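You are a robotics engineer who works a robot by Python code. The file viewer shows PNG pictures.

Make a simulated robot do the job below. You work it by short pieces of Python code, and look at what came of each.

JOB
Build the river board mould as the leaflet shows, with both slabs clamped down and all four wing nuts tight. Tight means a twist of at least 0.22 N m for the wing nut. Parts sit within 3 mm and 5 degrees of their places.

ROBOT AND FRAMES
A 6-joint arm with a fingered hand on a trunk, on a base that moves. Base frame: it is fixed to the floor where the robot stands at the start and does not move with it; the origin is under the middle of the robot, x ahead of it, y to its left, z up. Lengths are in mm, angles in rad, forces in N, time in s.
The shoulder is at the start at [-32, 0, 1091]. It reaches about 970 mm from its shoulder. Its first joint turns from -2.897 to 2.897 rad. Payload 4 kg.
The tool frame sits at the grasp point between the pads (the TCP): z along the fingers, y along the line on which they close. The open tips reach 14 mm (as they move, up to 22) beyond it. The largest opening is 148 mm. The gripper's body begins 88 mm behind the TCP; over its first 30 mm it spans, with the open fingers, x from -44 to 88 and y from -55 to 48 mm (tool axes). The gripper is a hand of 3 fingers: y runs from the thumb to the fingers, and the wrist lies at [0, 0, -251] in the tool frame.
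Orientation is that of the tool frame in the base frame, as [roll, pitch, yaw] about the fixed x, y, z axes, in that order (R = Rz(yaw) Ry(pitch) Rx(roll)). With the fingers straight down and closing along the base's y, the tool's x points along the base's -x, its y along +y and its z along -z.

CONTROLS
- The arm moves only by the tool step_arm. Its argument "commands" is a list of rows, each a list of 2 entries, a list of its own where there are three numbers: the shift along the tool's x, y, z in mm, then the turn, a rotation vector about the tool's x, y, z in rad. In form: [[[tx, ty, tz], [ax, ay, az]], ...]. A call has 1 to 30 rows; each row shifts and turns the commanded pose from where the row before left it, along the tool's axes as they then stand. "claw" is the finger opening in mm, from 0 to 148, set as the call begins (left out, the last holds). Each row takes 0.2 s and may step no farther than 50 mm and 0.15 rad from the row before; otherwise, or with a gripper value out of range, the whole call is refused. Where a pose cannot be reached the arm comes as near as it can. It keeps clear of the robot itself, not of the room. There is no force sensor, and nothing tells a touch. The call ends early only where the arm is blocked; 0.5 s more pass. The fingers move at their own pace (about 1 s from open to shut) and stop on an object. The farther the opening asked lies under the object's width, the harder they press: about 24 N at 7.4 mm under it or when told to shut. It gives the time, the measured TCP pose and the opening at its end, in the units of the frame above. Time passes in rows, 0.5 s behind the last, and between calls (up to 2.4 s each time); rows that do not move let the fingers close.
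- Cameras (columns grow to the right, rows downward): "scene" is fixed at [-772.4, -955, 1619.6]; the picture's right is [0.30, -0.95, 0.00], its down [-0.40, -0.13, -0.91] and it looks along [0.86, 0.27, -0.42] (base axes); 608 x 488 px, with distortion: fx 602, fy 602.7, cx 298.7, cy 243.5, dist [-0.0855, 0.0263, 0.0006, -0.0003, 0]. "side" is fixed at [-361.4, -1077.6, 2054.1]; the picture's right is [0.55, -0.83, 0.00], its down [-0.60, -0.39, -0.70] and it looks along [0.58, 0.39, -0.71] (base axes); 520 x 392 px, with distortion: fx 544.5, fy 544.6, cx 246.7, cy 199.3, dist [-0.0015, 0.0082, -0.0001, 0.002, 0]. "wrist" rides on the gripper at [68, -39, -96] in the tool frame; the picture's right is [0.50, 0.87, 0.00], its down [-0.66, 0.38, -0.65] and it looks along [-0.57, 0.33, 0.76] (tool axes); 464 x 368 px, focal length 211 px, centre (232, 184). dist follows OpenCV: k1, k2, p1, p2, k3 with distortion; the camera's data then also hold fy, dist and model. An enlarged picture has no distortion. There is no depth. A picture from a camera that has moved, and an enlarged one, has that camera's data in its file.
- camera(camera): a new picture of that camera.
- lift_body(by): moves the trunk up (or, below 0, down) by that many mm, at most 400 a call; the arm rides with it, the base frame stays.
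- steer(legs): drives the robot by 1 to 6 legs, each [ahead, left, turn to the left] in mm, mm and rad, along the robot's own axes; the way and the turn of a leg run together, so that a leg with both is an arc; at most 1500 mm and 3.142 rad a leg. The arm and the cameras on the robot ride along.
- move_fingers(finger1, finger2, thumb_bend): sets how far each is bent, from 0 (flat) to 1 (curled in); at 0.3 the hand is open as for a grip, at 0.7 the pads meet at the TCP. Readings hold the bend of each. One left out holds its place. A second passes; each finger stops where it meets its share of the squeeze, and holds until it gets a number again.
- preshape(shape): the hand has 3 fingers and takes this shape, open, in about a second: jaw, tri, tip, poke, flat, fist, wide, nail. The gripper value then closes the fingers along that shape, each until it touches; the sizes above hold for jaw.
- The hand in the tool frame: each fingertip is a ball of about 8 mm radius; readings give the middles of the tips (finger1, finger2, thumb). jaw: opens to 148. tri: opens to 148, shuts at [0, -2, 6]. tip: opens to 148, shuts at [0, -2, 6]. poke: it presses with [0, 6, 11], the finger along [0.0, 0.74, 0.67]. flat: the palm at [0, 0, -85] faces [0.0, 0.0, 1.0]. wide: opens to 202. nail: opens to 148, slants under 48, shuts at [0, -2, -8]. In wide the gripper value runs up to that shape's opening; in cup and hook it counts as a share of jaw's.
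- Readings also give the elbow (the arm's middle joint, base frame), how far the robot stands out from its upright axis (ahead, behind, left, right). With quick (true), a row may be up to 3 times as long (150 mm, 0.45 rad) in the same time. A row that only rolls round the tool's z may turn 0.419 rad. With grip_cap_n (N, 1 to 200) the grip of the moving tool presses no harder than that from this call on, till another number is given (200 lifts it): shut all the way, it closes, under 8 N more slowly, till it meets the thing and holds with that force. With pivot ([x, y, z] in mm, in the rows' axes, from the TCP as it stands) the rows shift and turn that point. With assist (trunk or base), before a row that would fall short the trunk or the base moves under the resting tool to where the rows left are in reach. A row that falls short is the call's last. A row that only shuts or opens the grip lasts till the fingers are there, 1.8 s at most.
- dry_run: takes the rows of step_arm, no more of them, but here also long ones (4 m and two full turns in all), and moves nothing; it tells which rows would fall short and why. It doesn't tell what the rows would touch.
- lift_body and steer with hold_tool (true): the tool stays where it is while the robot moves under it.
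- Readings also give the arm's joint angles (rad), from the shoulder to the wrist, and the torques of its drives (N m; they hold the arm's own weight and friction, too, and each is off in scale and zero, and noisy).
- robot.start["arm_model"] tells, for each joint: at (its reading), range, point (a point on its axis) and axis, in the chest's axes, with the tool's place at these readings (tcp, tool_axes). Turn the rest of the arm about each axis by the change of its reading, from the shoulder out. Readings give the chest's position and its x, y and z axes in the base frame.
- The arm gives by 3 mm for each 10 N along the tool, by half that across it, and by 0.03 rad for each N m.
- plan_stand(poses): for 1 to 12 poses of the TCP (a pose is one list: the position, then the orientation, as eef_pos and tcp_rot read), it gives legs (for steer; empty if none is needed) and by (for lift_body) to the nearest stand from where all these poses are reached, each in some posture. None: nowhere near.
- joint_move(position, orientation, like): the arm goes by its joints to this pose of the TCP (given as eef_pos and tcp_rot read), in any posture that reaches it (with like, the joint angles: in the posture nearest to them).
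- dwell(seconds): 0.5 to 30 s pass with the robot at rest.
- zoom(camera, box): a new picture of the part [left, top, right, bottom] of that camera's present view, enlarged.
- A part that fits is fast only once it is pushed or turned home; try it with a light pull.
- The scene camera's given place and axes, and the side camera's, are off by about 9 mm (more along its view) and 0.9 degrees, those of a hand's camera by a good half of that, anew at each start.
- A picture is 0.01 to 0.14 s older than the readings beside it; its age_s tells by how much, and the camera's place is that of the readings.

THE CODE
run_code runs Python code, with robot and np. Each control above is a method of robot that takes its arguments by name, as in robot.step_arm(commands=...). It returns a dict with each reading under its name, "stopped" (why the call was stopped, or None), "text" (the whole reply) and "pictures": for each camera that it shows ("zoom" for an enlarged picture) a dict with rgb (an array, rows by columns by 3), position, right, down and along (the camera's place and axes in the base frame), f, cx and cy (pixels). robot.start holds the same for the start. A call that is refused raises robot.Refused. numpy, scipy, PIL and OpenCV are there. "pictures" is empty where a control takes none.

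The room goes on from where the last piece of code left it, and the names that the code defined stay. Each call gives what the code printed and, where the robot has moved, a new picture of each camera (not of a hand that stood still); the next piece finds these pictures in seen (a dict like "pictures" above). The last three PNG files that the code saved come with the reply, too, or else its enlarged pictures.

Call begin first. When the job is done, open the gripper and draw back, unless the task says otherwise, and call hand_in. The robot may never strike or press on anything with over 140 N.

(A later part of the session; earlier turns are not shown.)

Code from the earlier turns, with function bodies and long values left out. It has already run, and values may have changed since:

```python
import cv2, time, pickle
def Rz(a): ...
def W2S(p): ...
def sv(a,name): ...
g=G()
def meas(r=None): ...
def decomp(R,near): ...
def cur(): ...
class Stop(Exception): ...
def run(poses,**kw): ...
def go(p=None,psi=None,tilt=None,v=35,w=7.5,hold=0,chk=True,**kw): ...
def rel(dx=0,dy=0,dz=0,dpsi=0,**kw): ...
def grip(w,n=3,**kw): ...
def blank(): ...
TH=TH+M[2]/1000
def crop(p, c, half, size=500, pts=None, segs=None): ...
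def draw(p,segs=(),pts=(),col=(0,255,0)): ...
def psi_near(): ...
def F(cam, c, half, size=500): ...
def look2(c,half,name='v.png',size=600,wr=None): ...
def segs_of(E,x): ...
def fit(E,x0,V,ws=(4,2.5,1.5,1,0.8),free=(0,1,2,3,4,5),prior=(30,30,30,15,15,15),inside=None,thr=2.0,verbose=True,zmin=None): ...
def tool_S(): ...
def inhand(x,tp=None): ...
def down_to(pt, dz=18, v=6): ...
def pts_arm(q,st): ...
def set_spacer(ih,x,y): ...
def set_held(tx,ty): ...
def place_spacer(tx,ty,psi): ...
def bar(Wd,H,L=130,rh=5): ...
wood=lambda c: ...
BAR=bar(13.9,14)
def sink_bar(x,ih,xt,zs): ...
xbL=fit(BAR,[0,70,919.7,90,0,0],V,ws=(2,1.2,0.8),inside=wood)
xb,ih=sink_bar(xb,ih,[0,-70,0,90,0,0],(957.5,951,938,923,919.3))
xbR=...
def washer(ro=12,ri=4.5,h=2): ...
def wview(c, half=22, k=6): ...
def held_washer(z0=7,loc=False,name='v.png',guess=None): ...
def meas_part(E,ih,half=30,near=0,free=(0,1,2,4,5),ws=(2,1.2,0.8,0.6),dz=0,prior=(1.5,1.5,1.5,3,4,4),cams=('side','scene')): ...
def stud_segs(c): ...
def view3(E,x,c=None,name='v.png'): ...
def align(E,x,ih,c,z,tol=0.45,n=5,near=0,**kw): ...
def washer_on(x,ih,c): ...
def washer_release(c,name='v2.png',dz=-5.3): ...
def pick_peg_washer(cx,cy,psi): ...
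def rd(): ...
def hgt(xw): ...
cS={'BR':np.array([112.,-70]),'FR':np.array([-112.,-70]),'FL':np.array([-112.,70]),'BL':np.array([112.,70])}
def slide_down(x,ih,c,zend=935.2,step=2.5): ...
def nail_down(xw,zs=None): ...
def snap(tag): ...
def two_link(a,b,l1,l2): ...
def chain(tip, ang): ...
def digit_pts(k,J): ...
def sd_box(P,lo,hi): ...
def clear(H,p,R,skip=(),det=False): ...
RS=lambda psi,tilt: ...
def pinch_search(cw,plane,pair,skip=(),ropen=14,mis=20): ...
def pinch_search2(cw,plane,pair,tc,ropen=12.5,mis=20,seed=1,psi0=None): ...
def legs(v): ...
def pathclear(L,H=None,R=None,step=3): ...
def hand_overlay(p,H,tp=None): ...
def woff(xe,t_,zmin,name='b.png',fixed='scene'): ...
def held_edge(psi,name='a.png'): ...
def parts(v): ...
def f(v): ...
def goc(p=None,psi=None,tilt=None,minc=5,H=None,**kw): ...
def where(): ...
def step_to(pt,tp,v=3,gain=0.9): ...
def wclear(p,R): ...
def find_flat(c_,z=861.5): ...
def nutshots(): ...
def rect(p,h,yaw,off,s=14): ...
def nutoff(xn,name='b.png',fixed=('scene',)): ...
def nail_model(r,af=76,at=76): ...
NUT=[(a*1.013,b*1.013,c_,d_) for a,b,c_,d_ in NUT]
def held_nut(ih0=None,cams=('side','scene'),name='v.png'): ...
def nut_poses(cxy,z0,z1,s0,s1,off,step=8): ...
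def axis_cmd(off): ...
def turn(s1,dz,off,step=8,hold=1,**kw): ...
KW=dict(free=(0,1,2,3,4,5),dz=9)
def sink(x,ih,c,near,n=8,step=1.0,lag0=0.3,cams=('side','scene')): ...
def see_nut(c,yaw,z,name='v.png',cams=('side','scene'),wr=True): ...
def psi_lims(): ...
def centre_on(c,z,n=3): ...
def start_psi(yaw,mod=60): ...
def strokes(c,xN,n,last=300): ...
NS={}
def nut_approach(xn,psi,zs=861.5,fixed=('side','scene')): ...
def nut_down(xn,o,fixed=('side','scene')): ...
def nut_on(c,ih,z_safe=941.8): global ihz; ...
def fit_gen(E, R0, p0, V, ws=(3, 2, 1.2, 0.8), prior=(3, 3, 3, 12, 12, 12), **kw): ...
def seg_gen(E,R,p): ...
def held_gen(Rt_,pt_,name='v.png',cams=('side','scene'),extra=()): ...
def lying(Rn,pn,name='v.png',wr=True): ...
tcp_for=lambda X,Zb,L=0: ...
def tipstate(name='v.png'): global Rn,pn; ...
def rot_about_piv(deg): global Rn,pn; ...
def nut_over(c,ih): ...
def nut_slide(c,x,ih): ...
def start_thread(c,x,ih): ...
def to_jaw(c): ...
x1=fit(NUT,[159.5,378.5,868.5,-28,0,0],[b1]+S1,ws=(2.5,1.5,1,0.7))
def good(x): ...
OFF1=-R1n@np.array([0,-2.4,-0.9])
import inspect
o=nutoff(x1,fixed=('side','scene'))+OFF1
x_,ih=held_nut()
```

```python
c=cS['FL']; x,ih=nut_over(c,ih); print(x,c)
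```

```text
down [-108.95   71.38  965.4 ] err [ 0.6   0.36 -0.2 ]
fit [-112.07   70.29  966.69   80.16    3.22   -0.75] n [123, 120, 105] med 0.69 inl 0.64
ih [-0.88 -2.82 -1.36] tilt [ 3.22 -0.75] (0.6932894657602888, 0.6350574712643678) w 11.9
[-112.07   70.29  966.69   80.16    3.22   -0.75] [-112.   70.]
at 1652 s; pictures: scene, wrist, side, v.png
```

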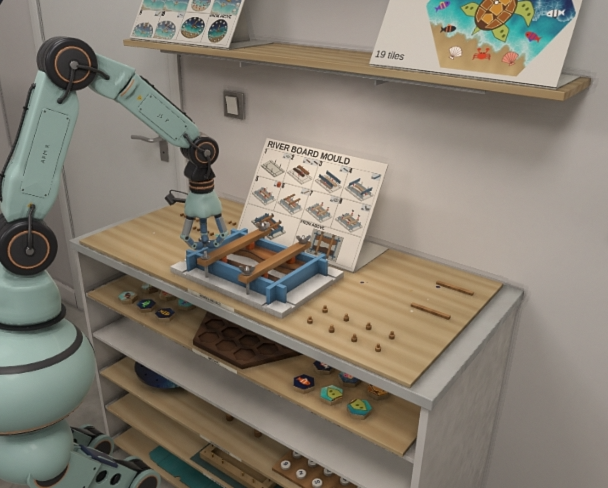

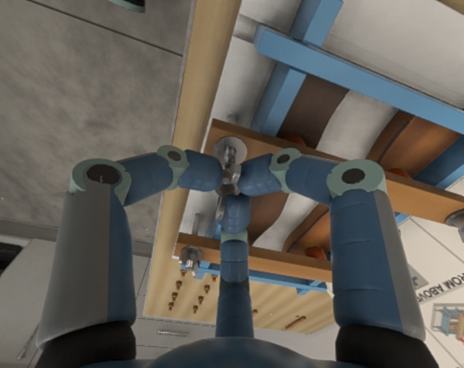

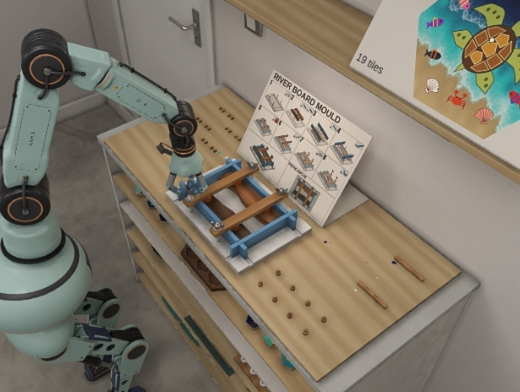

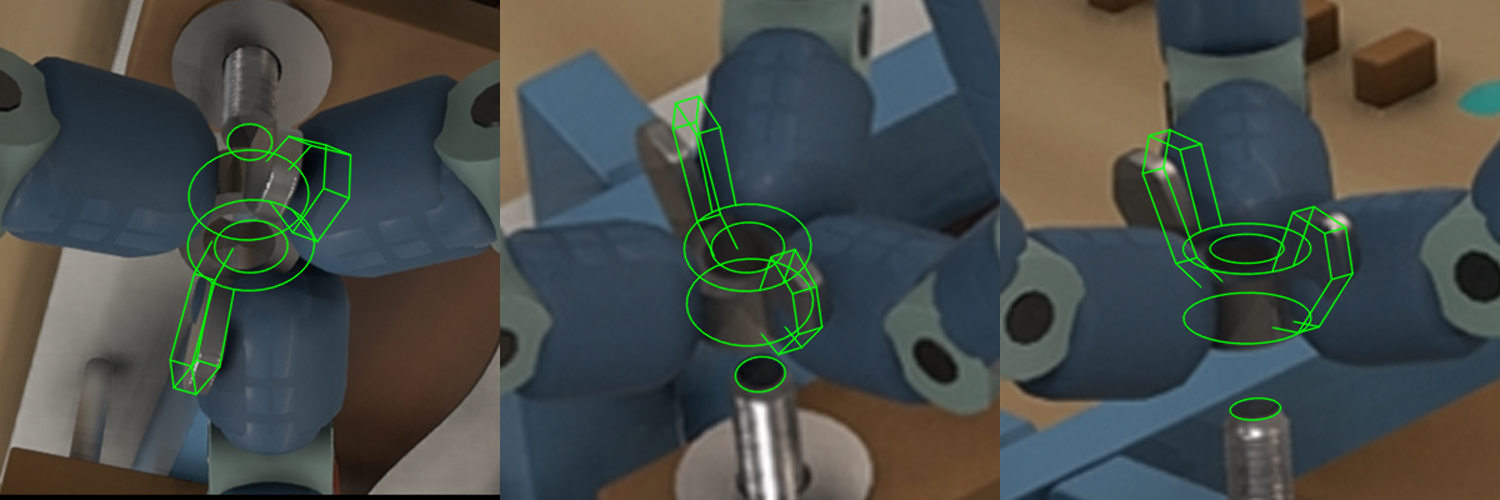

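```python
pS,R=tool_S(); w=wview(pS+[0,0,10],28); tp=(W2S(w['tp']),Rz(TH).T@w['tR'])
V=[w]+[F(k,x[:3]+[0,0,9],28,400) for k in('side','scene')]
res=[]
for yw in (85,92,100,108):
    for dz in (-2,0):
        x0=np.r_[x[0],x[1],x[2]+dz,yw,0,0]
        xx=fit(NUT,x0,V,ws=(2,1.2,0.8,0.6),prior=(2,2,2,8,8,8)); res.append((g.q[1],xx))
xx=max(res,key=lambda t:t[0])[1]; ih2=inhand(xx,tp); print(xx,ih2[0],ih2[1][:,2])
sv(np.vstack([np.hstack([cv2.resize(draw(p,segs_of(NUT,xx)),(500,500),interpolation=cv2.INTER_CUBIC) for p in [crop(w,xx[:3]+[0,0,9],28,400)]+V[1:]]),np.hstack([cv2.resize(p['rgb'],(500,500),interpolation=cv2.INTER_CUBIC) for p in [crop(w,xx[:3]+[0,0,9],28,400)]+V[1:]])]),'v.png'); rd()
```

```text
fit [-112.65   70.3   965.96   90.64   -0.56    0.75] n [136, 130, 126] med 0.36 inl 0.83
fit [-113.12   70.39  965.96   88.03    3.24    0.17] n [134, 126, 123] med 0.51 inl 0.78
fit [-112.59   70.28  965.96   90.92   -0.96    0.79] n [136, 135, 125] med 0.37 inl 0.84
fit [-112.61   70.31  965.97   90.95   -0.85    0.71] n [136, 132, 127] med 0.39 inl 0.85
fit [-112.79   70.21  965.9   100.32    0.99    1.05] n [106, 96, 103] med 0.42 inl 0.80
fit [-113.34   70.02  966.01   94.84    5.22    0.96] n [132, 126, 114] med 0.55 inl 0.75
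fit [-112.56   70.14  965.91  105.11   -0.39    2.34] n [108, 96, 94] med 0.38 inl 0.76
fit [-112.44   70.15  965.96  105.24   -1.14    2.55] n [110, 102, 96] med 0.41 inl 0.75
[-112.61   70.31  965.97   90.95   -0.85    0.71] [-1.76 -3.38 -0.57] [ 0.01 -0.02 -1.  ]
z cmd 964.5 meas 965.8 tau [-14.26, -4.75, -0.37] tips [[9.6, 4.8, -8.7], [-10.1, 5.6, -9.2], [-0.4, -16.2, -7.5]] w 11.9
at 1652 s; pictures: v.png
```

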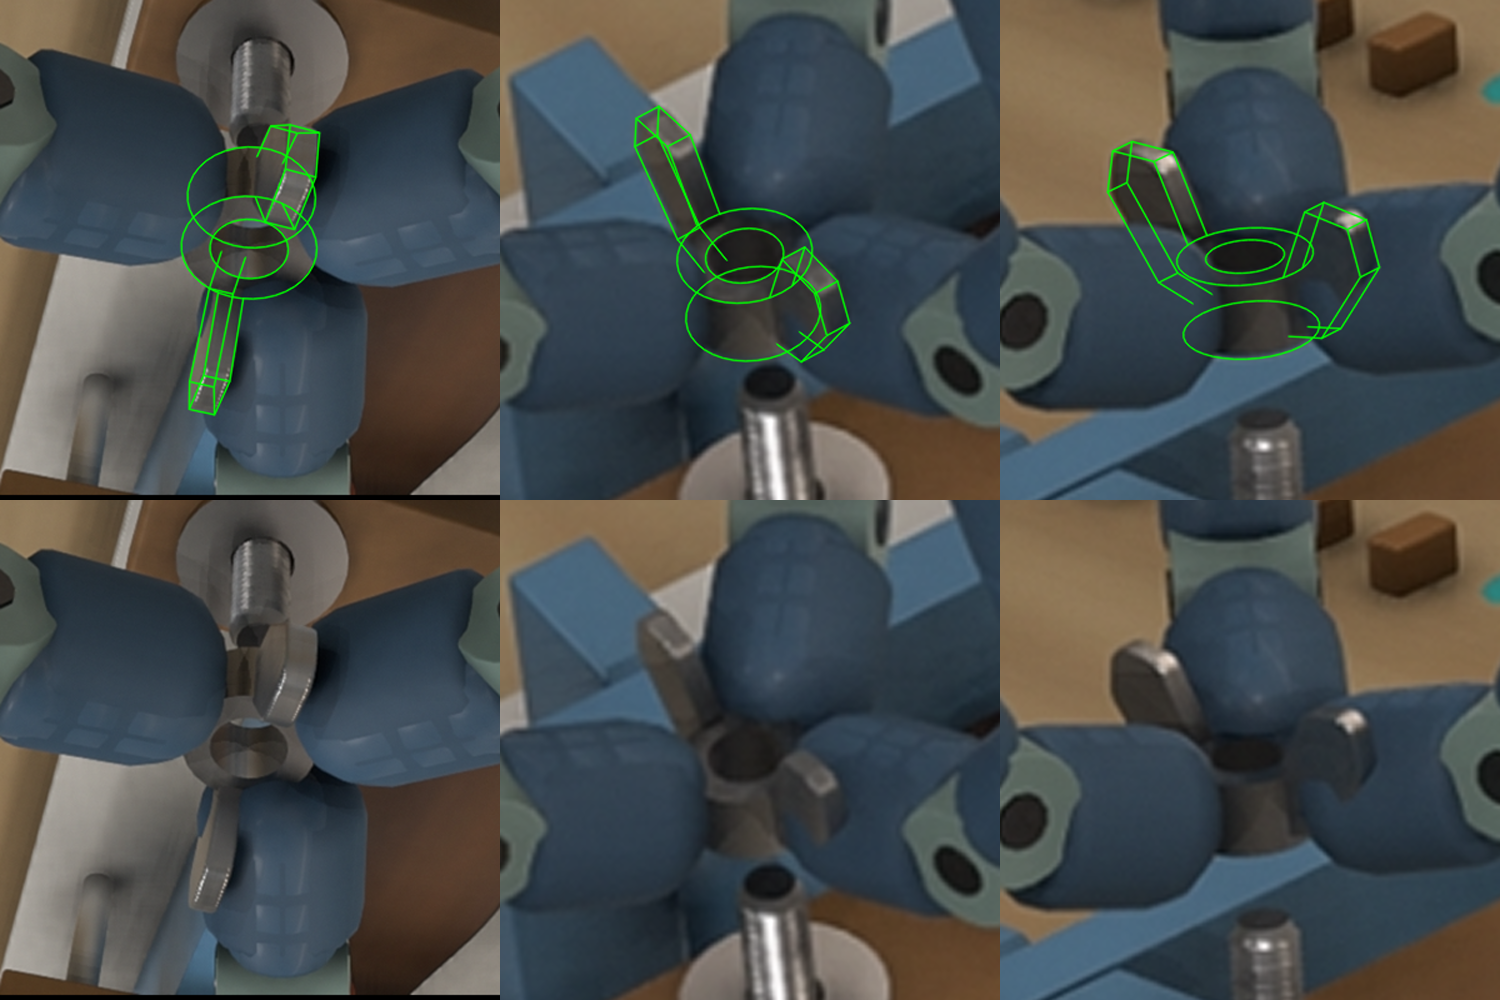

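```python
def good(x): 
    if g.q[1]<0.70 or abs(x[4:]).max()>4.5 or abs(x[3]-90)>9: view3(NUT,x,None); raise Stop('nut fit poor or tilted %s %s'%(g.q,x))
ih=ih2; x,ih=meas_part(NUT,ih,near=90,**KW); print(g.q)
x,ih=nut_slide(c,x,ih); print(x)
```

```text
fit [-112.86   69.91  966.29   90.98   -1.04    0.6 ] n [138, 142, 130] med 0.45 inl 0.83
(0.4456497921760962, 0.8341463414634146)
fit [-112.77   69.85  957.86   91.08   -1.04    0.48] n [140, 139, 132] med 0.36 inl 0.86
fit [-111.65   70.08  956.81   91.08   -1.15    0.43] n [139, 140, 124] med 0.33 inl 0.84
fit [-111.99   69.83  955.13   91.08   -1.02    0.54] n [140, 143, 132] med 0.36 inl 0.86
   z 955.1 lag 0.2 ih [-1.32 -3.59 -0.97] dT [ 0.19 -0.31  0.2   0.04 -0.02]
fit [-111.86   69.76  953.18   91.12   -0.73    0.43] n [139, 139, 129] med 0.35 inl 0.86
   z 953.2 lag 0.6 ih [-1.34 -3.6  -1.04] dT [ 0.15 -0.12  0.53  0.06 -0.08]
fit [-111.76   69.73  951.94   91.07   -1.07    0.67] n [141, 138, 127] med 0.32 inl 0.86
   z 951.9 lag 0.4 ih [-1.43 -3.51 -0.85] dT [ 0.12 -0.54  0.32  0.06 -0.06]
fit [-112.41   70.58  950.43   91.     -0.81    0.47] n [141, 138, 130] med 0.36 inl 0.85
   z 950.4 lag 0.4 ih [-1.34 -3.61 -0.96] dT [ 0.25 -0.17  0.44  0.08 -0.05]
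fit [-112.4    70.58  948.27   90.95   -0.93    0.48] n [141, 139, 130] med 0.38 inl 0.84
   z 948.3 lag 0.0 ih [-1.29 -3.6  -1.06] dT [ 0.11 -0.29  0.6   0.09 -0.09]
fit [-112.31   70.48  945.4    91.02   -1.08    0.28] n [141, 136, 122] med 0.37 inl 0.83
   z 945.4 lag 0.4 ih [-1.34 -3.56 -0.9 ] dT [ 0.16 -0.4   0.55  0.1  -0.03]
fit [-112.19   70.52  943.08   91.     -1.44    0.53] n [131, 143, 123] med 0.43 inl 0.82
   z 943.1 lag 0.2 ih [-1.31 -3.49 -1.08] dT [ 0.2  -0.92  0.5   0.06 -0.01]
fit [-112.04   70.38  942.18   91.09   -1.36   -0.2 ] n [130, 135, 127] med 0.36 inl 0.82
   z 942.2 lag 0.1 ih [-1.31 -3.47 -1.01] dT [ 0.16 -0.67  0.7   0.08  0.05]
fit [-111.97   70.04  941.     90.76   -0.16    0.76] n [130, 140, 118] med 0.41 inl 0.79
   z 941.0 lag 0.3 ih [-1.55 -3.5  -1.05] dT [ 0.31 -0.94  0.29  0.15  0.16]
fit [-111.91   70.01  940.68   90.94    0.02   -0.14] n [132, 130, 132] med 0.38 inl 0.79
   z 940.7 lag -0.4 ih [-1.53 -3.5  -0.81] dT [ 0.15 -0.85  0.54  0.09 -0.05]
fit [-111.81   70.08  940.61   91.03   -0.44   -0.41] n [133, 131, 125] med 0.42 inl 0.81
   z 940.6 lag -1.3 ih [-1.26 -3.56 -1.54] dT [-0.15 -0.26  0.89  0.   -0.18]
fit [-111.84   70.07  940.55   90.99   -0.19   -0.22] n [131, 132, 125] med 0.44 inl 0.80
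   z 940.6 lag -2.2 ih [-1.18 -3.48 -2.04] dT [ 0.09  0.3   0.98  0.05 -0.01]
[-111.84   70.07  940.55   90.99   -0.19   -0.22]
at 1661 s; pictures: scene, wrist, side, v.png
```

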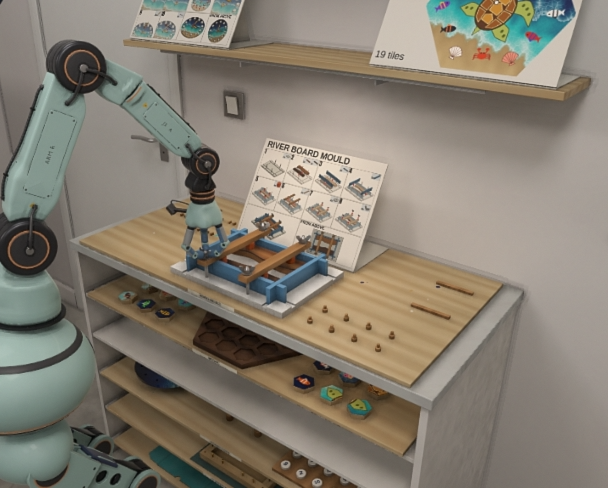

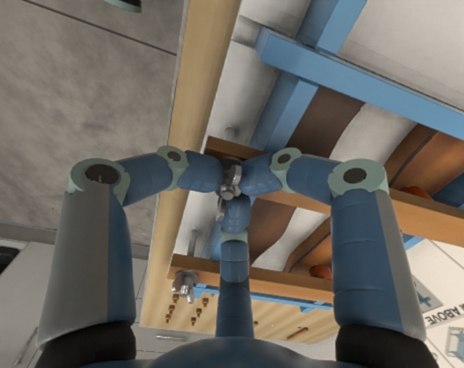

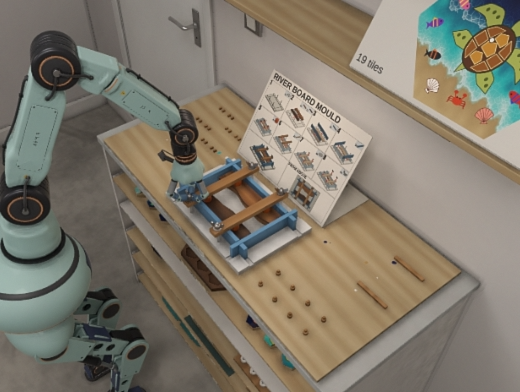

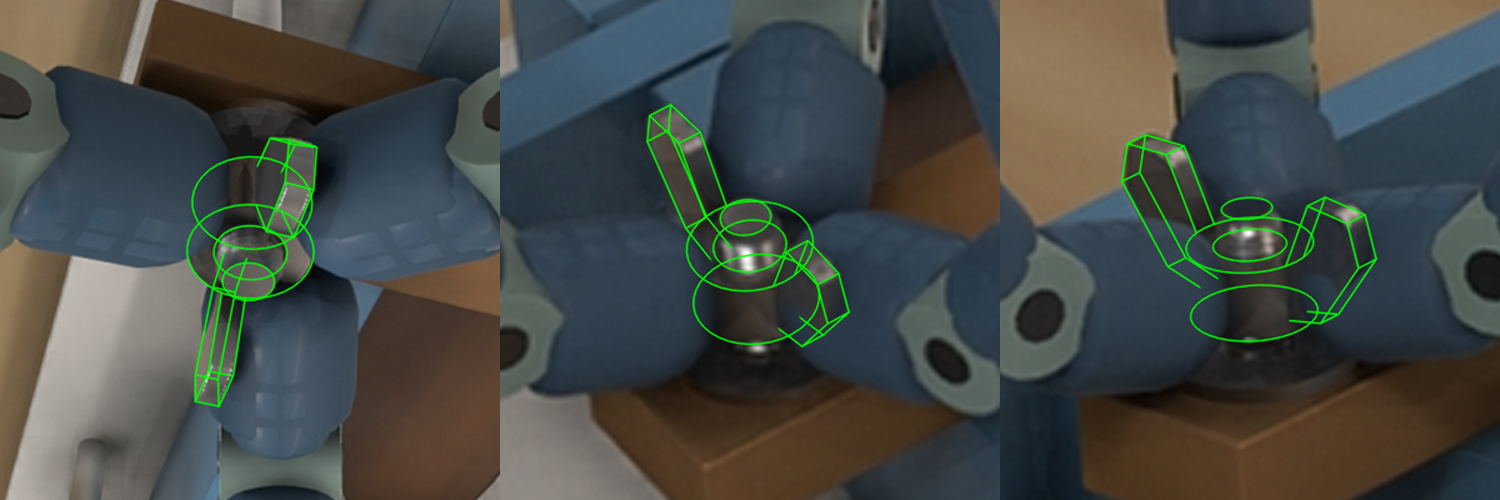

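```python
xN=start_thread(c,x,ih); print(xN,g.q)
```

```text
[0.54, -13.81, -0.46, -4.05, -0.02, -0.53, -0.09]
[0.93, -14.61, -0.41, -4.78, -0.04, -0.41, -0.08]
fit [-112.02   70.06  940.14  -59.36    0.01    0.38] n [137, 128, 140] med 0.33 inl 0.83
[-112.02   70.06  940.14  -59.36    0.01    0.38] (0.33190061965234585, 0.8345679012345679)
at 1674 s; pictures: scene, wrist, side, v.png
```

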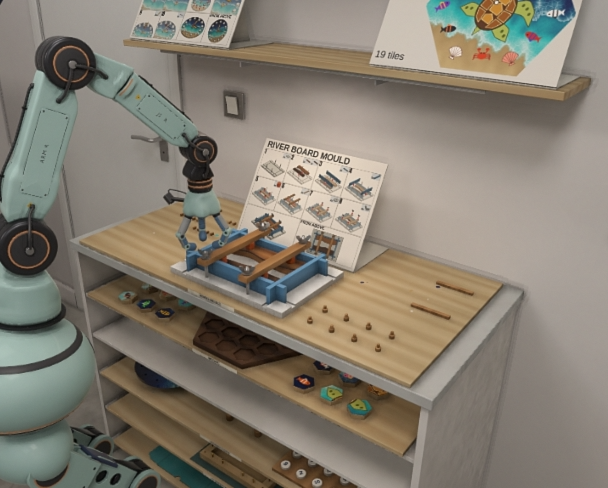

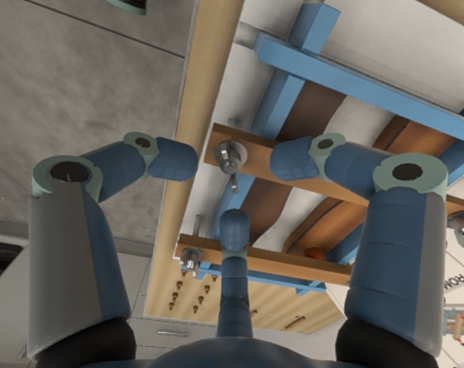

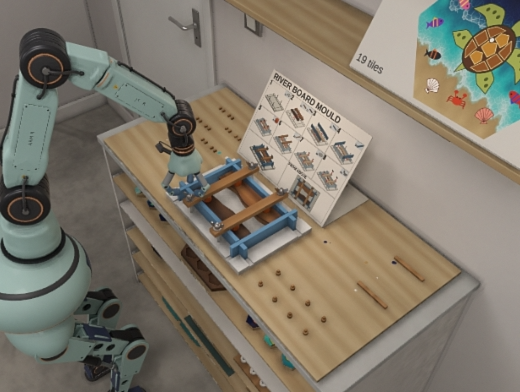

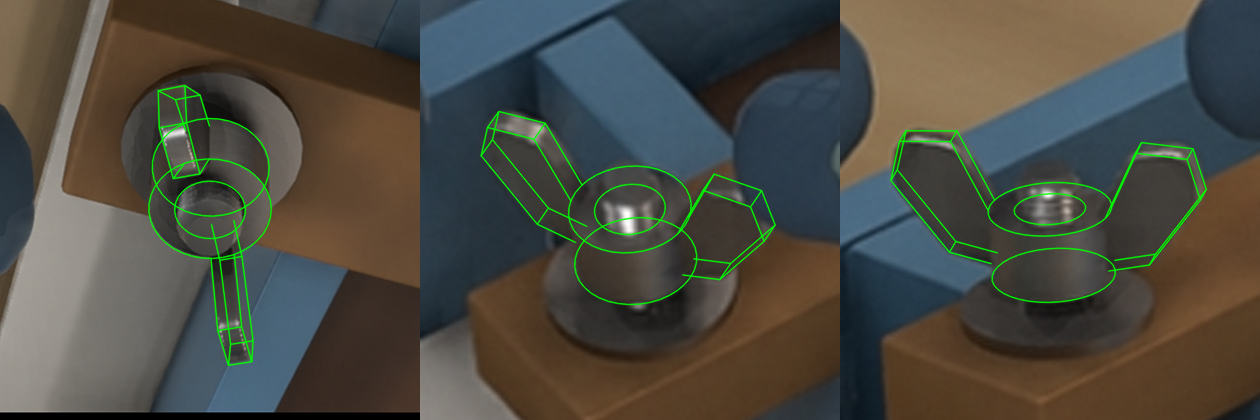

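```python
to_jaw(c); NS['FL']=strokes(c,xN,3); print(NS['FL'])
```

```text
down [-111.88   71.49  958.14] err [0.12 1.49 0.  ]
centred err [-0.02 -0.7   0.45]
  stroke 0 psi -49 tau7 -0.09 [[17.3, 10.4, 5.9], [-16.7, 10.2, 5.5], [0.0, -20.4, 6.1]]
  stroke 0 psi -188 tau7 -0.1 [[17.3, 10.4, 5.9], [-16.7, 10.2, 5.5], [0.0, -20.4, 6.1]]
  stroke 1 psi -30 tau7 -0.11 [[17.4, 10.1, 5.8], [-17.7, 10.3, 6.3], [0.0, -20.2, 5.4]]
  stroke 1 psi -180 tau7 -0.14 [[17.4, 10.1, 5.8], [-17.7, 10.3, 6.3], [0.0, -20.2, 5.4]]
  stroke 2 psi -22 tau7 -0.16 [[18.4, 9.5, 6.3], [-17.8, 10.6, 5.8], [-0.2, -20.1, 5.3]]
  stroke 2 psi -172 tau7 -0.13 [[18.4, 9.5, 6.3], [-17.8, 10.6, 5.8], [0.4, -21.7, 6.3]]
fit [-111.96   69.94  937.33 -913.6     0.08   -0.29] n [157, 142, 144] med 0.38 inl 0.80
turned -854 dz -2.81
[-111.96   69.94  937.33 -913.6     0.08   -0.29]
at 1723 s; pictures: scene, wrist, side, v.png
```

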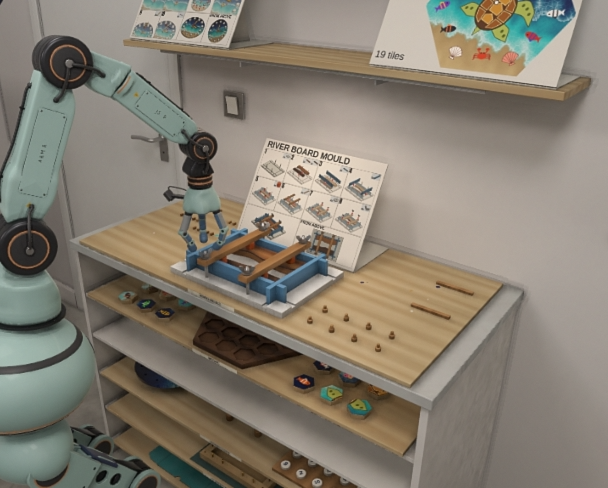

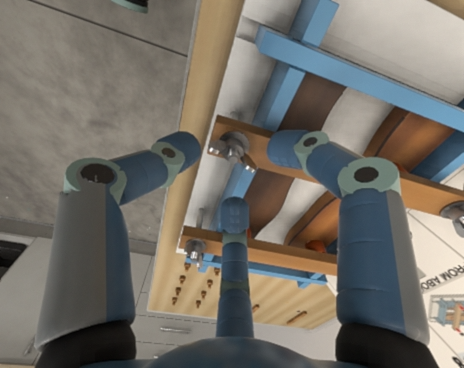

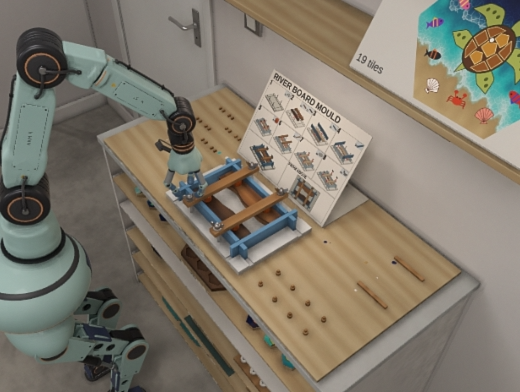

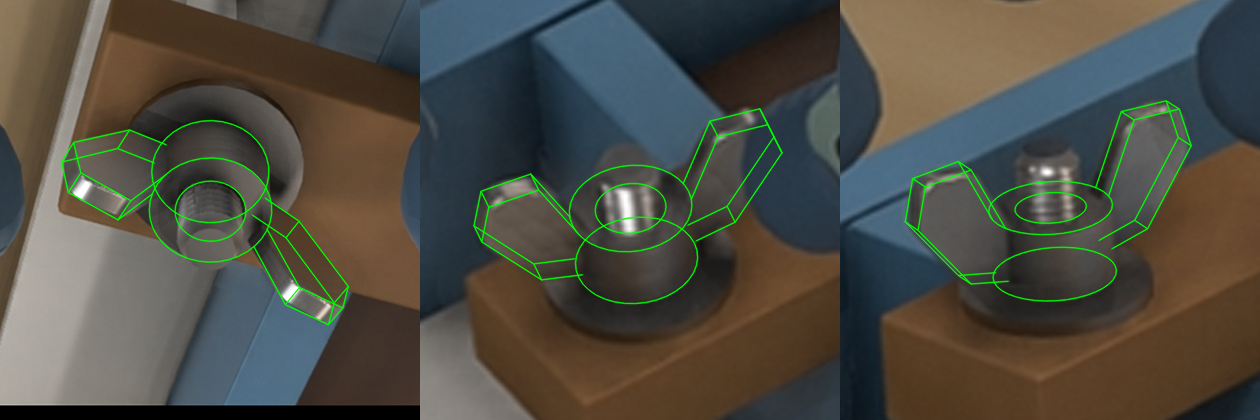

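```python
a=robot.zoom(camera='scene',box=[235,130,395,275])['pictures']['zoom']['rgb']; print(a.shape)
b=robot.zoom(camera='scene',box=[320,190,380,250])['pictures']['zoom']['rgb']
sv(np.hstack([cv2.resize(a,(1000,906),interpolation=cv2.INTER_CUBIC),cv2.resize(b,(906,906),interpolation=cv2.INTER_CUBIC)]),'a.png')
look2([0,0,910],230,'v.png',800)
```

```text
(486, 608, 3)
at 1723 s; pictures: a.png, v.png
```

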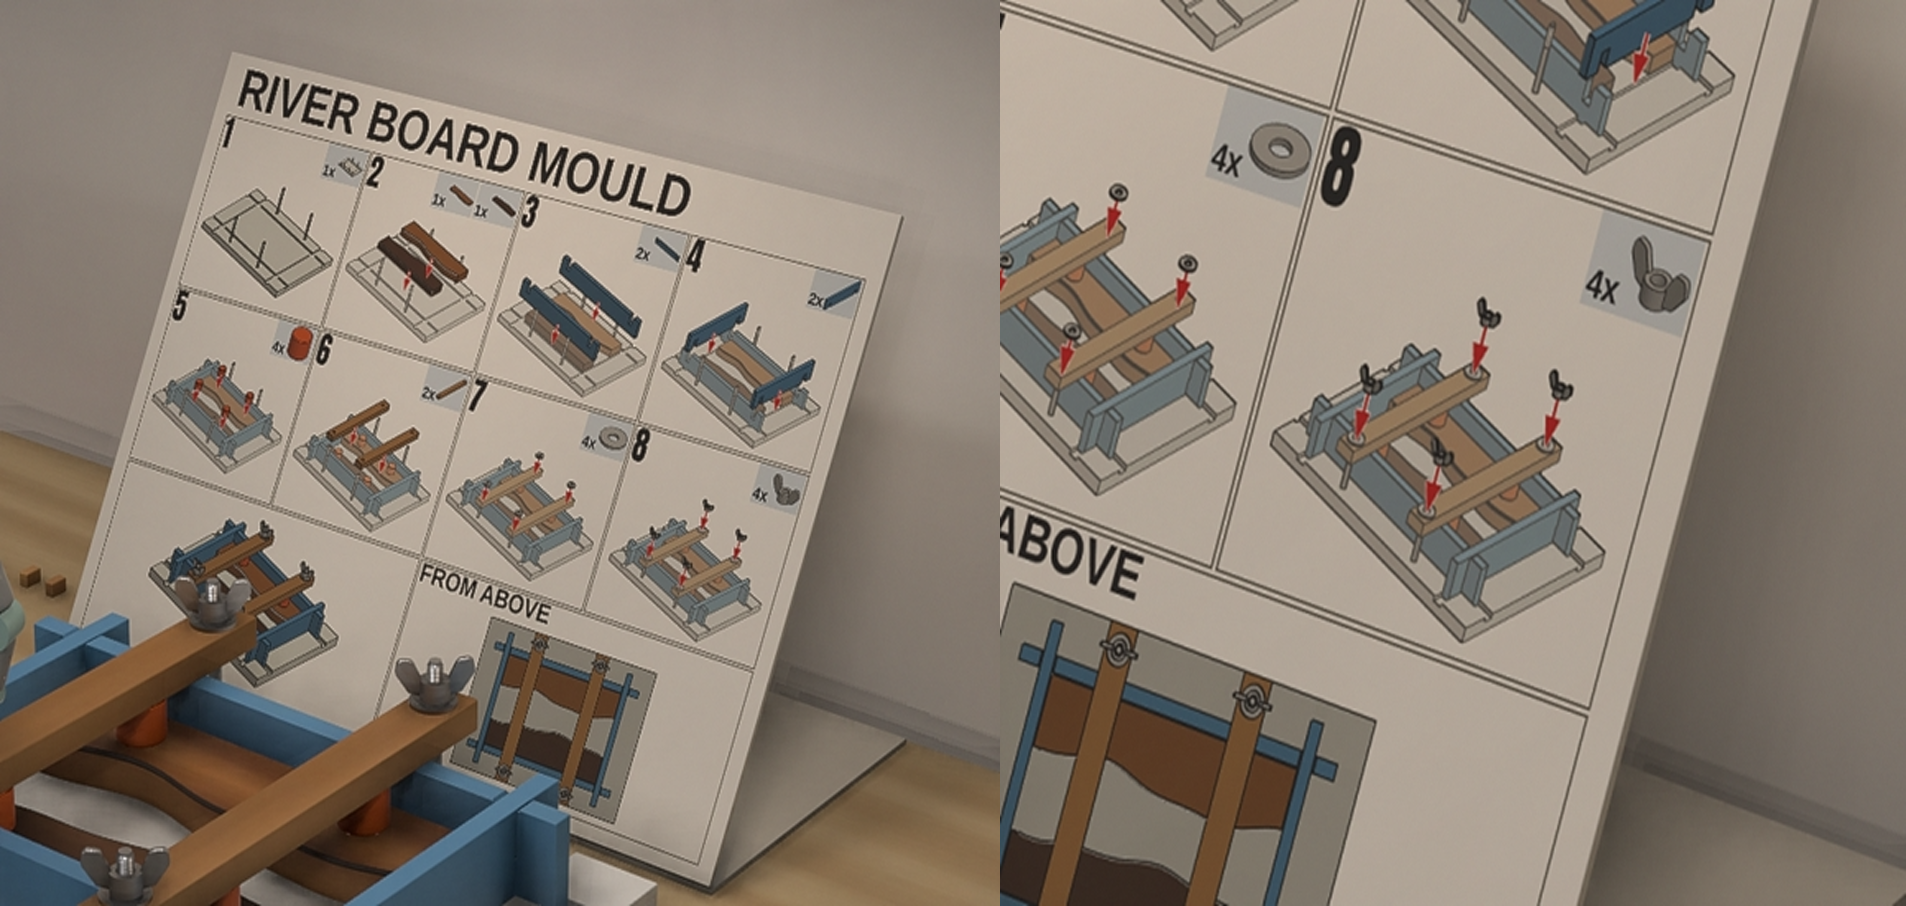

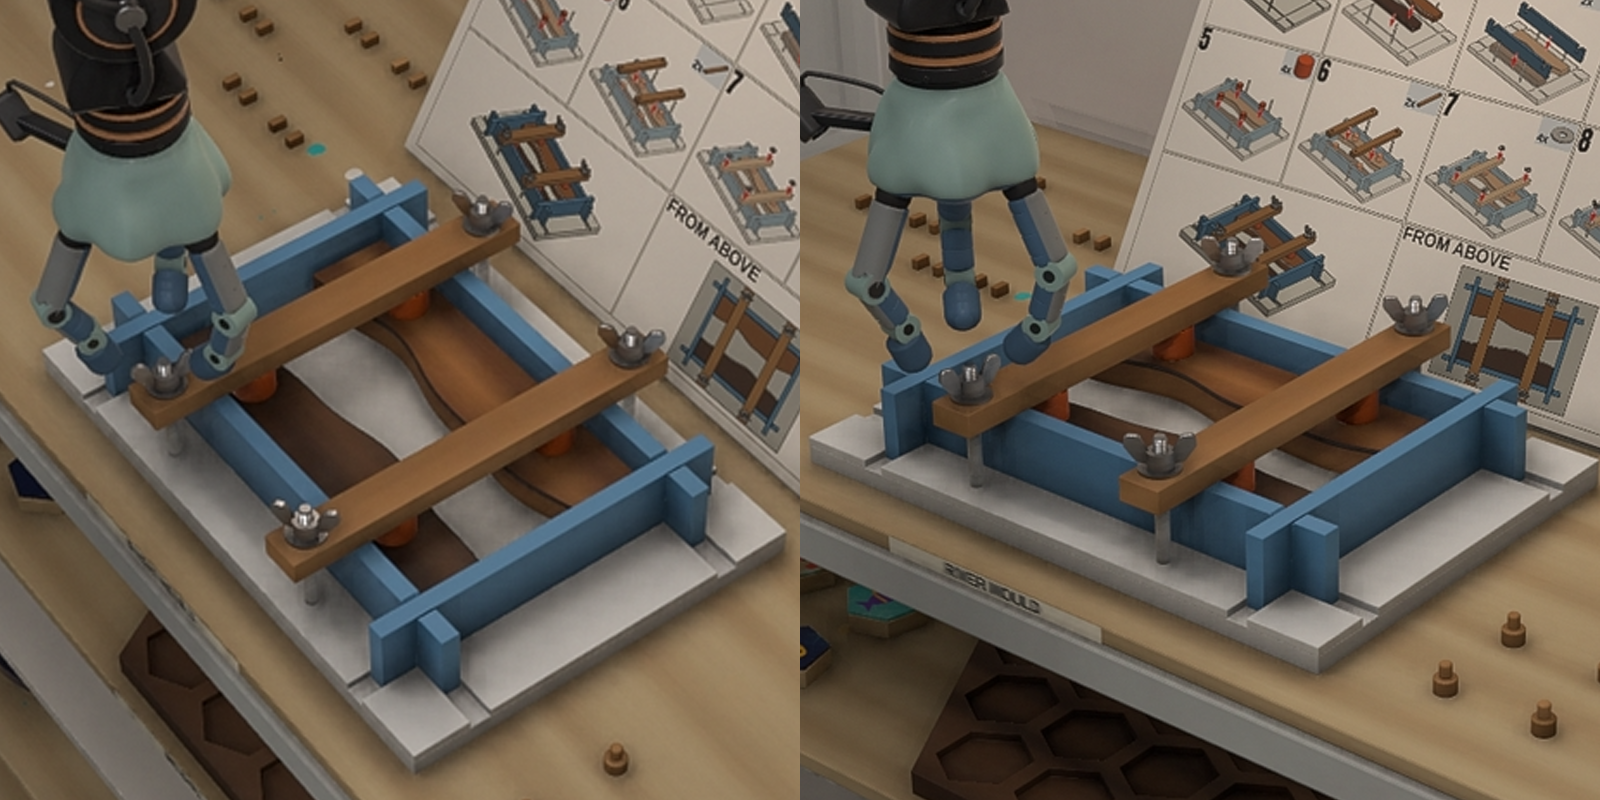

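```python
def t7(n=1):
    v=[g.st['joint torques'][6]]
    for k in range(n-1): run([(g.p,g.R)]); v.append(g.st['joint torques'][6])
    return float(np.mean(v))
def cage(name,zoff=18,w=25,cap=20):
    c=cS[name]; yaw,z=NS[name][3],NS[name][2]
    p=cur()[0]
    if np.hypot(*(p[:2]-c))>6:
        go([None,None,995],v=15); go([c[0],c[1],995],v=30); go([None,None,978],v=12,hold=1)
    s0=start_psi(yaw); go(psi=s0,w=20); down_to([*c,z+zoff],dz=14,v=5); centre_on(c,z+zoff)
    grip(w,3,grip_cap_n=cap); print('caged at psi %.1f'%s0,'lims',psi_lims(),'tau7',g.st['joint torques'][6]); return s0
def steps(n,step,lim,w=8):
    for k in range(n):
        s=cur()[1]
        if s-step<psi_lims()[0]: print('at limit'); return False
        go(psi=s-step,w=w,hold=0); T=g.st['joint torques']; pm,Rm=meas(g.st)
        print('  psi %.0f'%cur()[1],'lag %.1f'%(decomp(Rm,psi_near())[0]-cur()[1]),'tau',T[4:],'dp',(Rm.T@(pm-g.p)).round(1),'tips',g.st['fingertips'])
        if T[6]<lim: return True
    return False
s0=cage('FL'); go(psi=s0-150,w=14); print(t7(3)); steps(12,14,-0.23)
```

```text
down [-111.38   68.8   956.22] err [ 0.62 -1.2   0.89]
centred err [ 0.9   0.03 -0.7 ]
caged at psi 136.4 lims (np.float64(-189.07745021164806), np.float64(144.92254978835194)) tau7 -0.16
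-0.11
  psi -28 lag -0.4 tau [-0.37, -0.35, -0.11] dp [ 4.8 -0.  -1.1] tips [[17.2, 9.9, 6.4], [-18.3, 11.2, 6.3], [-0.3, -20.0, 5.8]]
  psi -42 lag -0.7 tau [-0.37, -0.3, -0.11] dp [ 4.2 -1.2 -1. ] tips [[16.8, 9.9, 5.6], [-18.3, 11.2, 6.3], [-0.3, -20.0, 5.8]]
  psi -56 lag -0.5 tau [-0.38, -0.31, -0.12] dp [ 4.5 -2.  -1.3] tips [[18.0, 9.6, 5.7], [-18.3, 11.2, 6.3], [-0.3, -20.0, 5.8]]
  psi -70 lag -0.5 tau [-0.2, -0.2, -0.15] dp [ 2.  -2.3 -1.8] tips [[16.8, 9.9, 6.0], [-18.3, 11.2, 6.3], [-0.3, -20.0, 5.8]]
  psi -84 lag -0.7 tau [-0.18, -0.31, -0.09] dp [ 2.7 -4.6 -1.1] tips [[17.7, 10.0, 6.2], [-18.3, 11.2, 6.3], [-0.3, -20.0, 5.8]]
  psi -98 lag -0.6 tau [-0.32, -0.06, -0.09] dp [ 1.3 -4.9 -1.2] tips [[17.7, 10.0, 6.2], [-18.3, 11.2, 6.3], [-0.3, -20.0, 5.8]]
  psi -112 lag -0.5 tau [-0.23, 0.01, -0.12] dp [ 0.9 -4.2 -2.2] tips [[17.7, 10.0, 6.2], [-18.3, 11.2, 6.3], [-0.3, -20.0, 5.8]]
  psi -126 lag -0.4 tau [-0.18, 0.03, -0.07] dp [-0.4 -3.7 -0.5] tips [[17.5, 9.5, 6.3], [-18.3, 11.2, 6.3], [-0.3, -20.0, 5.8]]
  psi -140 lag -0.8 tau [-0.12, 0.05, -0.09] dp [-1.2 -3.2 -1. ] tips [[18.2, 10.1, 5.7], [-18.3, 11.2, 6.3], [-0.3, -20.0, 5.8]]
  psi -154 lag -0.6 tau [0.01, 0.08, -0.07] dp [-2.  -3.1 -0.4] tips [[18.2, 10.1, 5.7], [-18.3, 11.2, 6.3], [-0.3, -20.0, 5.8]]
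  psi -168 lag -0.6 tau [0.06, 0.11, -0.13] dp [-2.8 -2.9 -0.5] tips [[17.6, 11.1, 6.8], [-18.3, 11.2, 6.3], [-0.3, -20.0, 5.8]]
  psi -182 lag -0.6 tau [0.11, 0.04, -0.13] dp [-3.6 -1.3 -0.8] tips [[17.6, 11.1, 6.8], [-18.3, 11.2, 6.3], [-0.3, -20.0, 5.8]]
at 1743 s; pictures: scene, wrist, side, 4472_zoom.png, 4473_zoom.png, 4474_zoom.png
```

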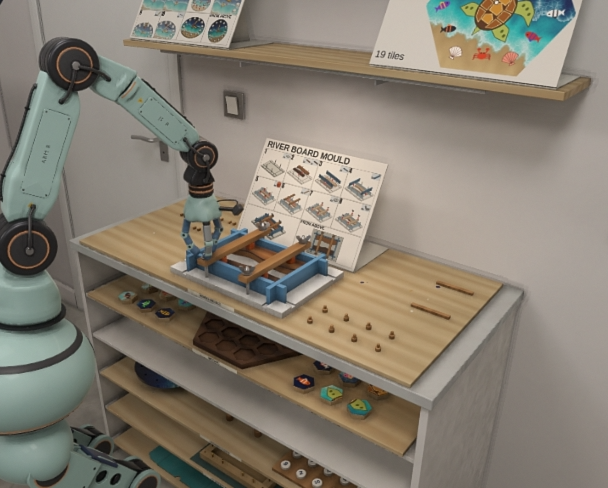

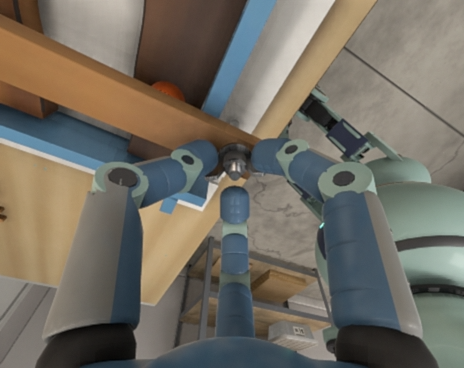

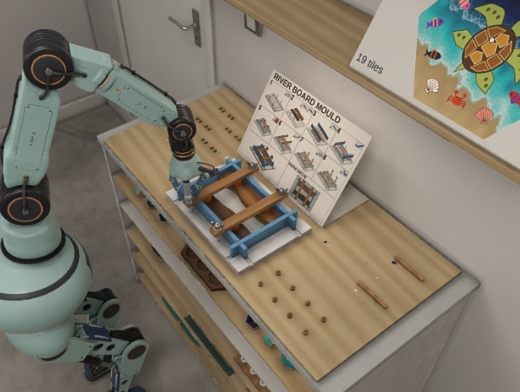

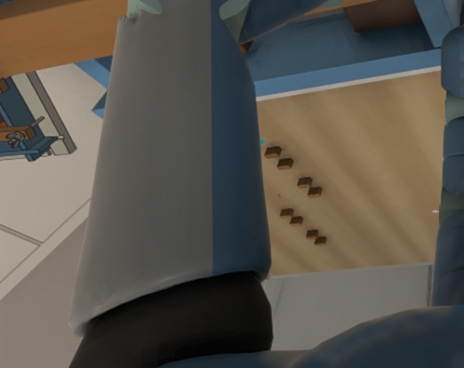

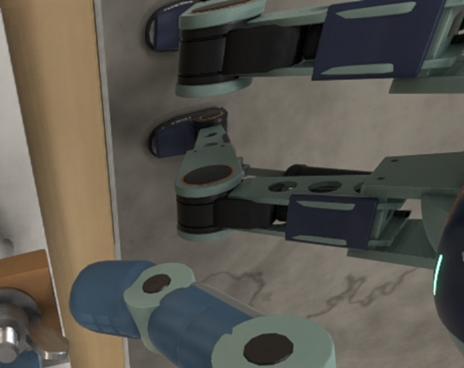

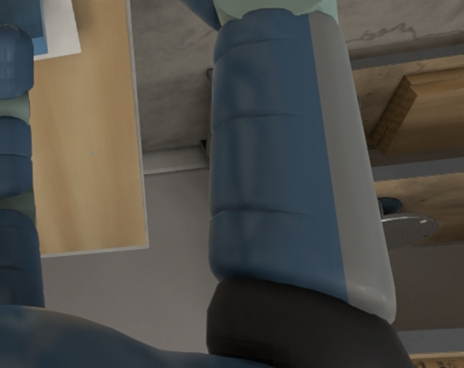

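```python
def release(name,s0,look=True,play=8):
    d=s0-cur()[1]; NS[name]=NS[name].copy(); NS[name][3]-=d-play; NS[name][2]-=1.25*(d-play)/360
    go(psi=cur()[1]+4,w=4); grip(46,3)
    if look:
        go(psi=-11,w=20); rel(dz=20,v=10,hold=1); y=NS[name][3]; NS[name]=see_nut(cS[name],y,NS[name][2]); print(name,NS[name],'vs expected %.1f'%(NS[name][3]-y),g.q)
release('FL',s0)
s0=cage('FL'); steps(20,10,-0.22); blank()
```

```text
fit [ -111.96    69.99   936.13 -1226.18    -0.12     0.  ] n [157, 141, 148] med 0.36 inl 0.83
FL [ -111.96    69.99   936.13 -1226.18    -0.12     0.  ] vs expected -2.6 (0.36013051990236633, 0.8340807174887892)
down [-111.81   70.14  952.18] err [ 0.19  0.14 -1.95]
centred err [-0.37  0.36  0.72]
caged at psi 123.8 lims (np.float64(-188.59205145140206), np.float64(145.40794854859794)) tau7 -0.13
  psi 114 lag -0.6 tau [-0.09, -0.57, -0.13] dp [-1.6  3.3 -1. ] tips [[18.3, 11.1, 6.1], [-17.8, 11.2, 6.0], [0.0, -21.1, 6.2]]
  psi 104 lag -0.7 tau [-0.21, -0.64, -0.14] dp [-1.4  3.5 -0.6] tips [[18.3, 11.1, 6.1], [-16.9, 10.9, 5.5], [0.0, -21.1, 6.2]]
  psi 94 lag -0.6 tau [-0.27, -0.6, -0.1] dp [-2.3  3.6 -0. ] tips [[18.3, 11.1, 6.1], [-18.5, 10.3, 5.9], [0.0, -21.1, 6.2]]
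  psi 84 lag -0.4 tau [-0.23, -0.63, -0.13] dp [-2.1  4.2 -0.3] tips [[18.3, 11.1, 6.1], [-18.5, 10.3, 5.9], [0.0, -21.1, 6.2]]
  psi 74 lag -0.4 tau [-0.26, -0.41, -0.07] dp [ 0.3  4.5 -1.1] tips [[18.3, 11.1, 6.1], [-18.5, 10.3, 5.9], [0.0, -21.1, 6.2]]
  psi 64 lag -0.5 tau [-0.29, -0.26, -0.11] dp [ 0.9  4.4 -2.5] tips [[18.3, 11.1, 6.1], [-18.5, 10.3, 5.9], [0.0, -21.1, 6.2]]
  psi 54 lag -0.4 tau [-0.33, -0.18, -0.12] dp [ 0.2  4.1 -1.4] tips [[18.3, 11.1, 6.1], [-18.5, 10.3, 5.9], [0.0, -21.1, 6.2]]
  psi 44 lag -0.3 tau [-0.36, -0.09, -0.08] dp [ 0.9  4.9 -1.2] tips [[18.3, 11.1, 6.1], [-18.5, 10.3, 5.9], [0.0, -21.1, 6.2]]
  psi 34 lag -0.4 tau [-0.39, -0.03, -0.11] dp [ 1.8  5.  -1.1] tips [[18.3, 11.1, 6.1], [-18.5, 10.3, 5.9], [0.0, -21.1, 6.2]]
  psi 24 lag -0.4 tau [-0.28, 0.09, -0.06] dp [ 2.8  3.3 -0.7] tips [[18.3, 11.1, 6.1], [-18.5, 10.3, 5.9], [0.0, -21.1, 6.2]]
  psi 14 lag -0.3 tau [-0.26, 0.18, -0.06] dp [ 3.2  2.3 -1.6] tips [[18.3, 11.1, 6.1], [-17.8, 10.8, 6.1], [0.0, -21.1, 6.2]]
  psi 4 lag -0.4 tau [-0.13, 0.56, -0.11] dp [ 3.6  1.9 -1.8] tips [[18.3, 11.1, 6.1], [-17.8, 10.8, 6.1], [0.0, -21.1, 6.2]]
  psi -6 lag -0.5 tau [-0.13, 0.7, -0.03] dp [ 3.3  2.  -1.3] tips [[18.3, 11.1, 6.1], [-17.8, 10.8, 6.1], [0.0, -21.1, 6.2]]
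  psi -16 lag -0.3 tau [0.0, 0.72, -0.03] dp [ 2.7  0.4 -0.6] tips [[18.3, 11.1, 6.1], [-17.5, 10.3, 6.5], [0.0, -21.1, 6.2]]
  psi -26 lag -0.3 tau [0.06, 0.98, -0.05] dp [ 2.1 -0.2 -0.5] tips [[18.3, 11.1, 6.1], [-17.6, 11.0, 6.1], [0.0, -21.1, 6.2]]
  psi -36 lag -0.2 tau [0.17, 1.04, 0.0] dp [ 2.3 -0.9 -0.6] tips [[18.3, 11.1, 6.1], [-17.9, 10.7, 5.3], [0.0, -21.1, 6.2]]
  psi -46 lag -0.2 tau [0.46, 1.26, 0.01] dp [ 2.3  0.2 -1.2] tips [[18.3, 11.1, 6.1], [-17.4, 10.9, 5.7], [0.0, -21.1, 6.2]]
  psi -56 lag -0.2 tau [0.64, 1.2, 0.04] dp [ 2.4 -0.3 -1.2] tips [[18.3, 11.1, 6.1], [-18.0, 10.7, 5.2], [0.0, -21.1, 6.2]]
  psi -66 lag -0.3 tau [0.93, 1.46, -0.02] dp [ 3.2  0.4 -1.4] tips [[18.3, 11.1, 6.1], [-17.1, 10.8, 6.2], [0.0, -21.1, 6.2]]
  psi -76 lag -0.2 tau [1.01, 1.13, 0.04] dp [ 3.4  0.1 -1. ] tips [[18.3, 11.1, 6.1], [-17.4, 9.7, 5.9], [0.0, -21.1, 6.2]]
at 1770 s; pictures: scene, wrist, side, v.png
```

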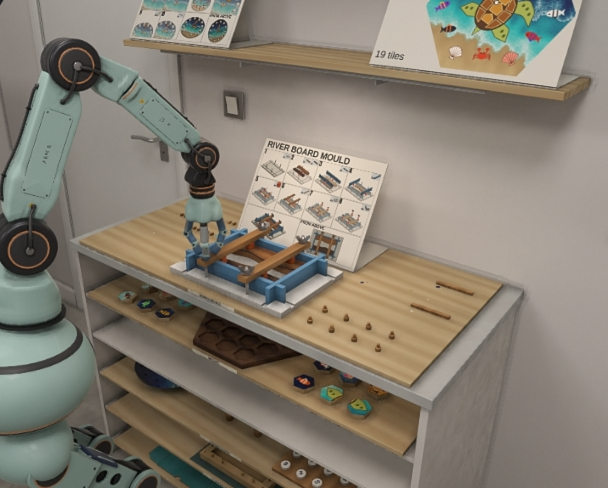

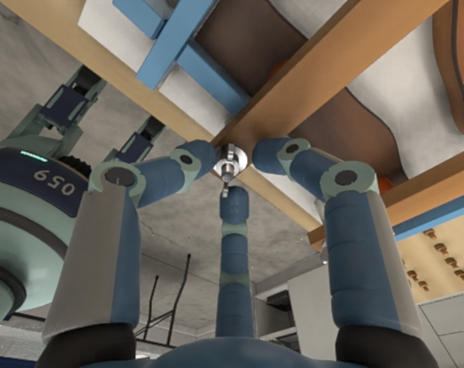

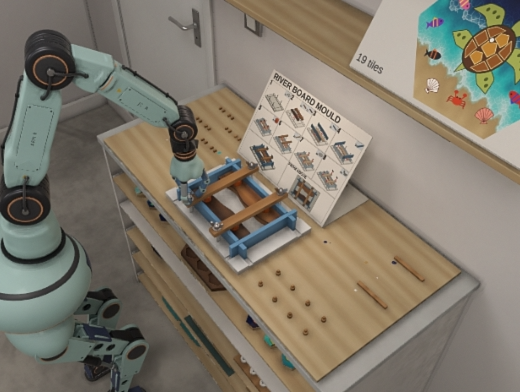

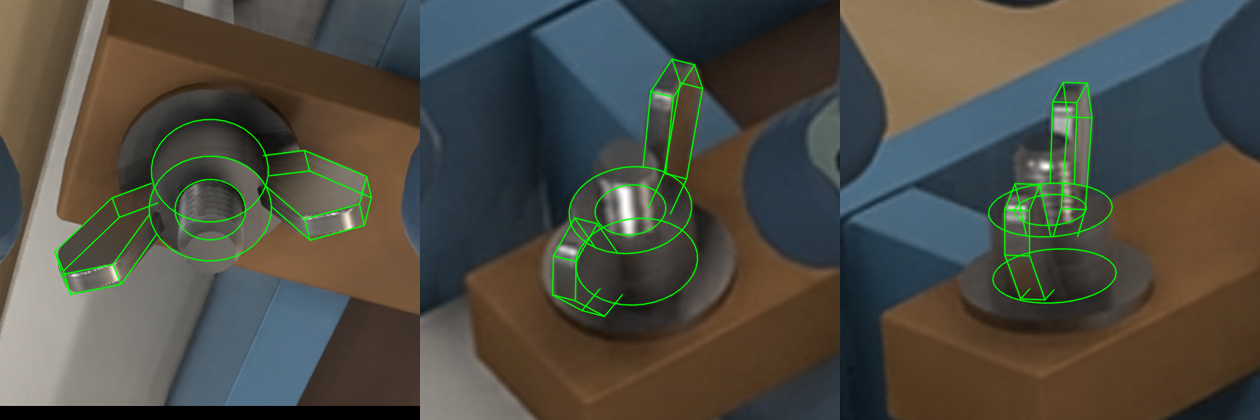

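```python
release('FL',s0)
go([None,None,1000],v=15,hold=1)
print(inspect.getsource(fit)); print(xbL,xbR)
V=[F(k,[0,70,926],150,900) for k in('side','scene')]
xb=fit(BAR,xbL,V,ws=(2,1.2,0.8),prior=(1,1,1,1,1,1)); print(xb,g.q)
sv(np.hstack([draw(p,segs_of(BAR,xb)) for p in V]),'a.png')
for nm in('BL',): print(nm,see_nut(cS[nm],NS[nm][3],NS[nm][2],name='b.png',wr=False))
```

```text
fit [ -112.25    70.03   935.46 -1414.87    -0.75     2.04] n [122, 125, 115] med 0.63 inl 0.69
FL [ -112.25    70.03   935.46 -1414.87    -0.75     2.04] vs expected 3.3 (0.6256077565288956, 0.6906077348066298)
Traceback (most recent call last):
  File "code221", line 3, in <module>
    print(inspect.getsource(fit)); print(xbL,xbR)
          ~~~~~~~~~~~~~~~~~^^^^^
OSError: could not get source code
at 1775 s; pictures: scene, wrist, side, v.png
```

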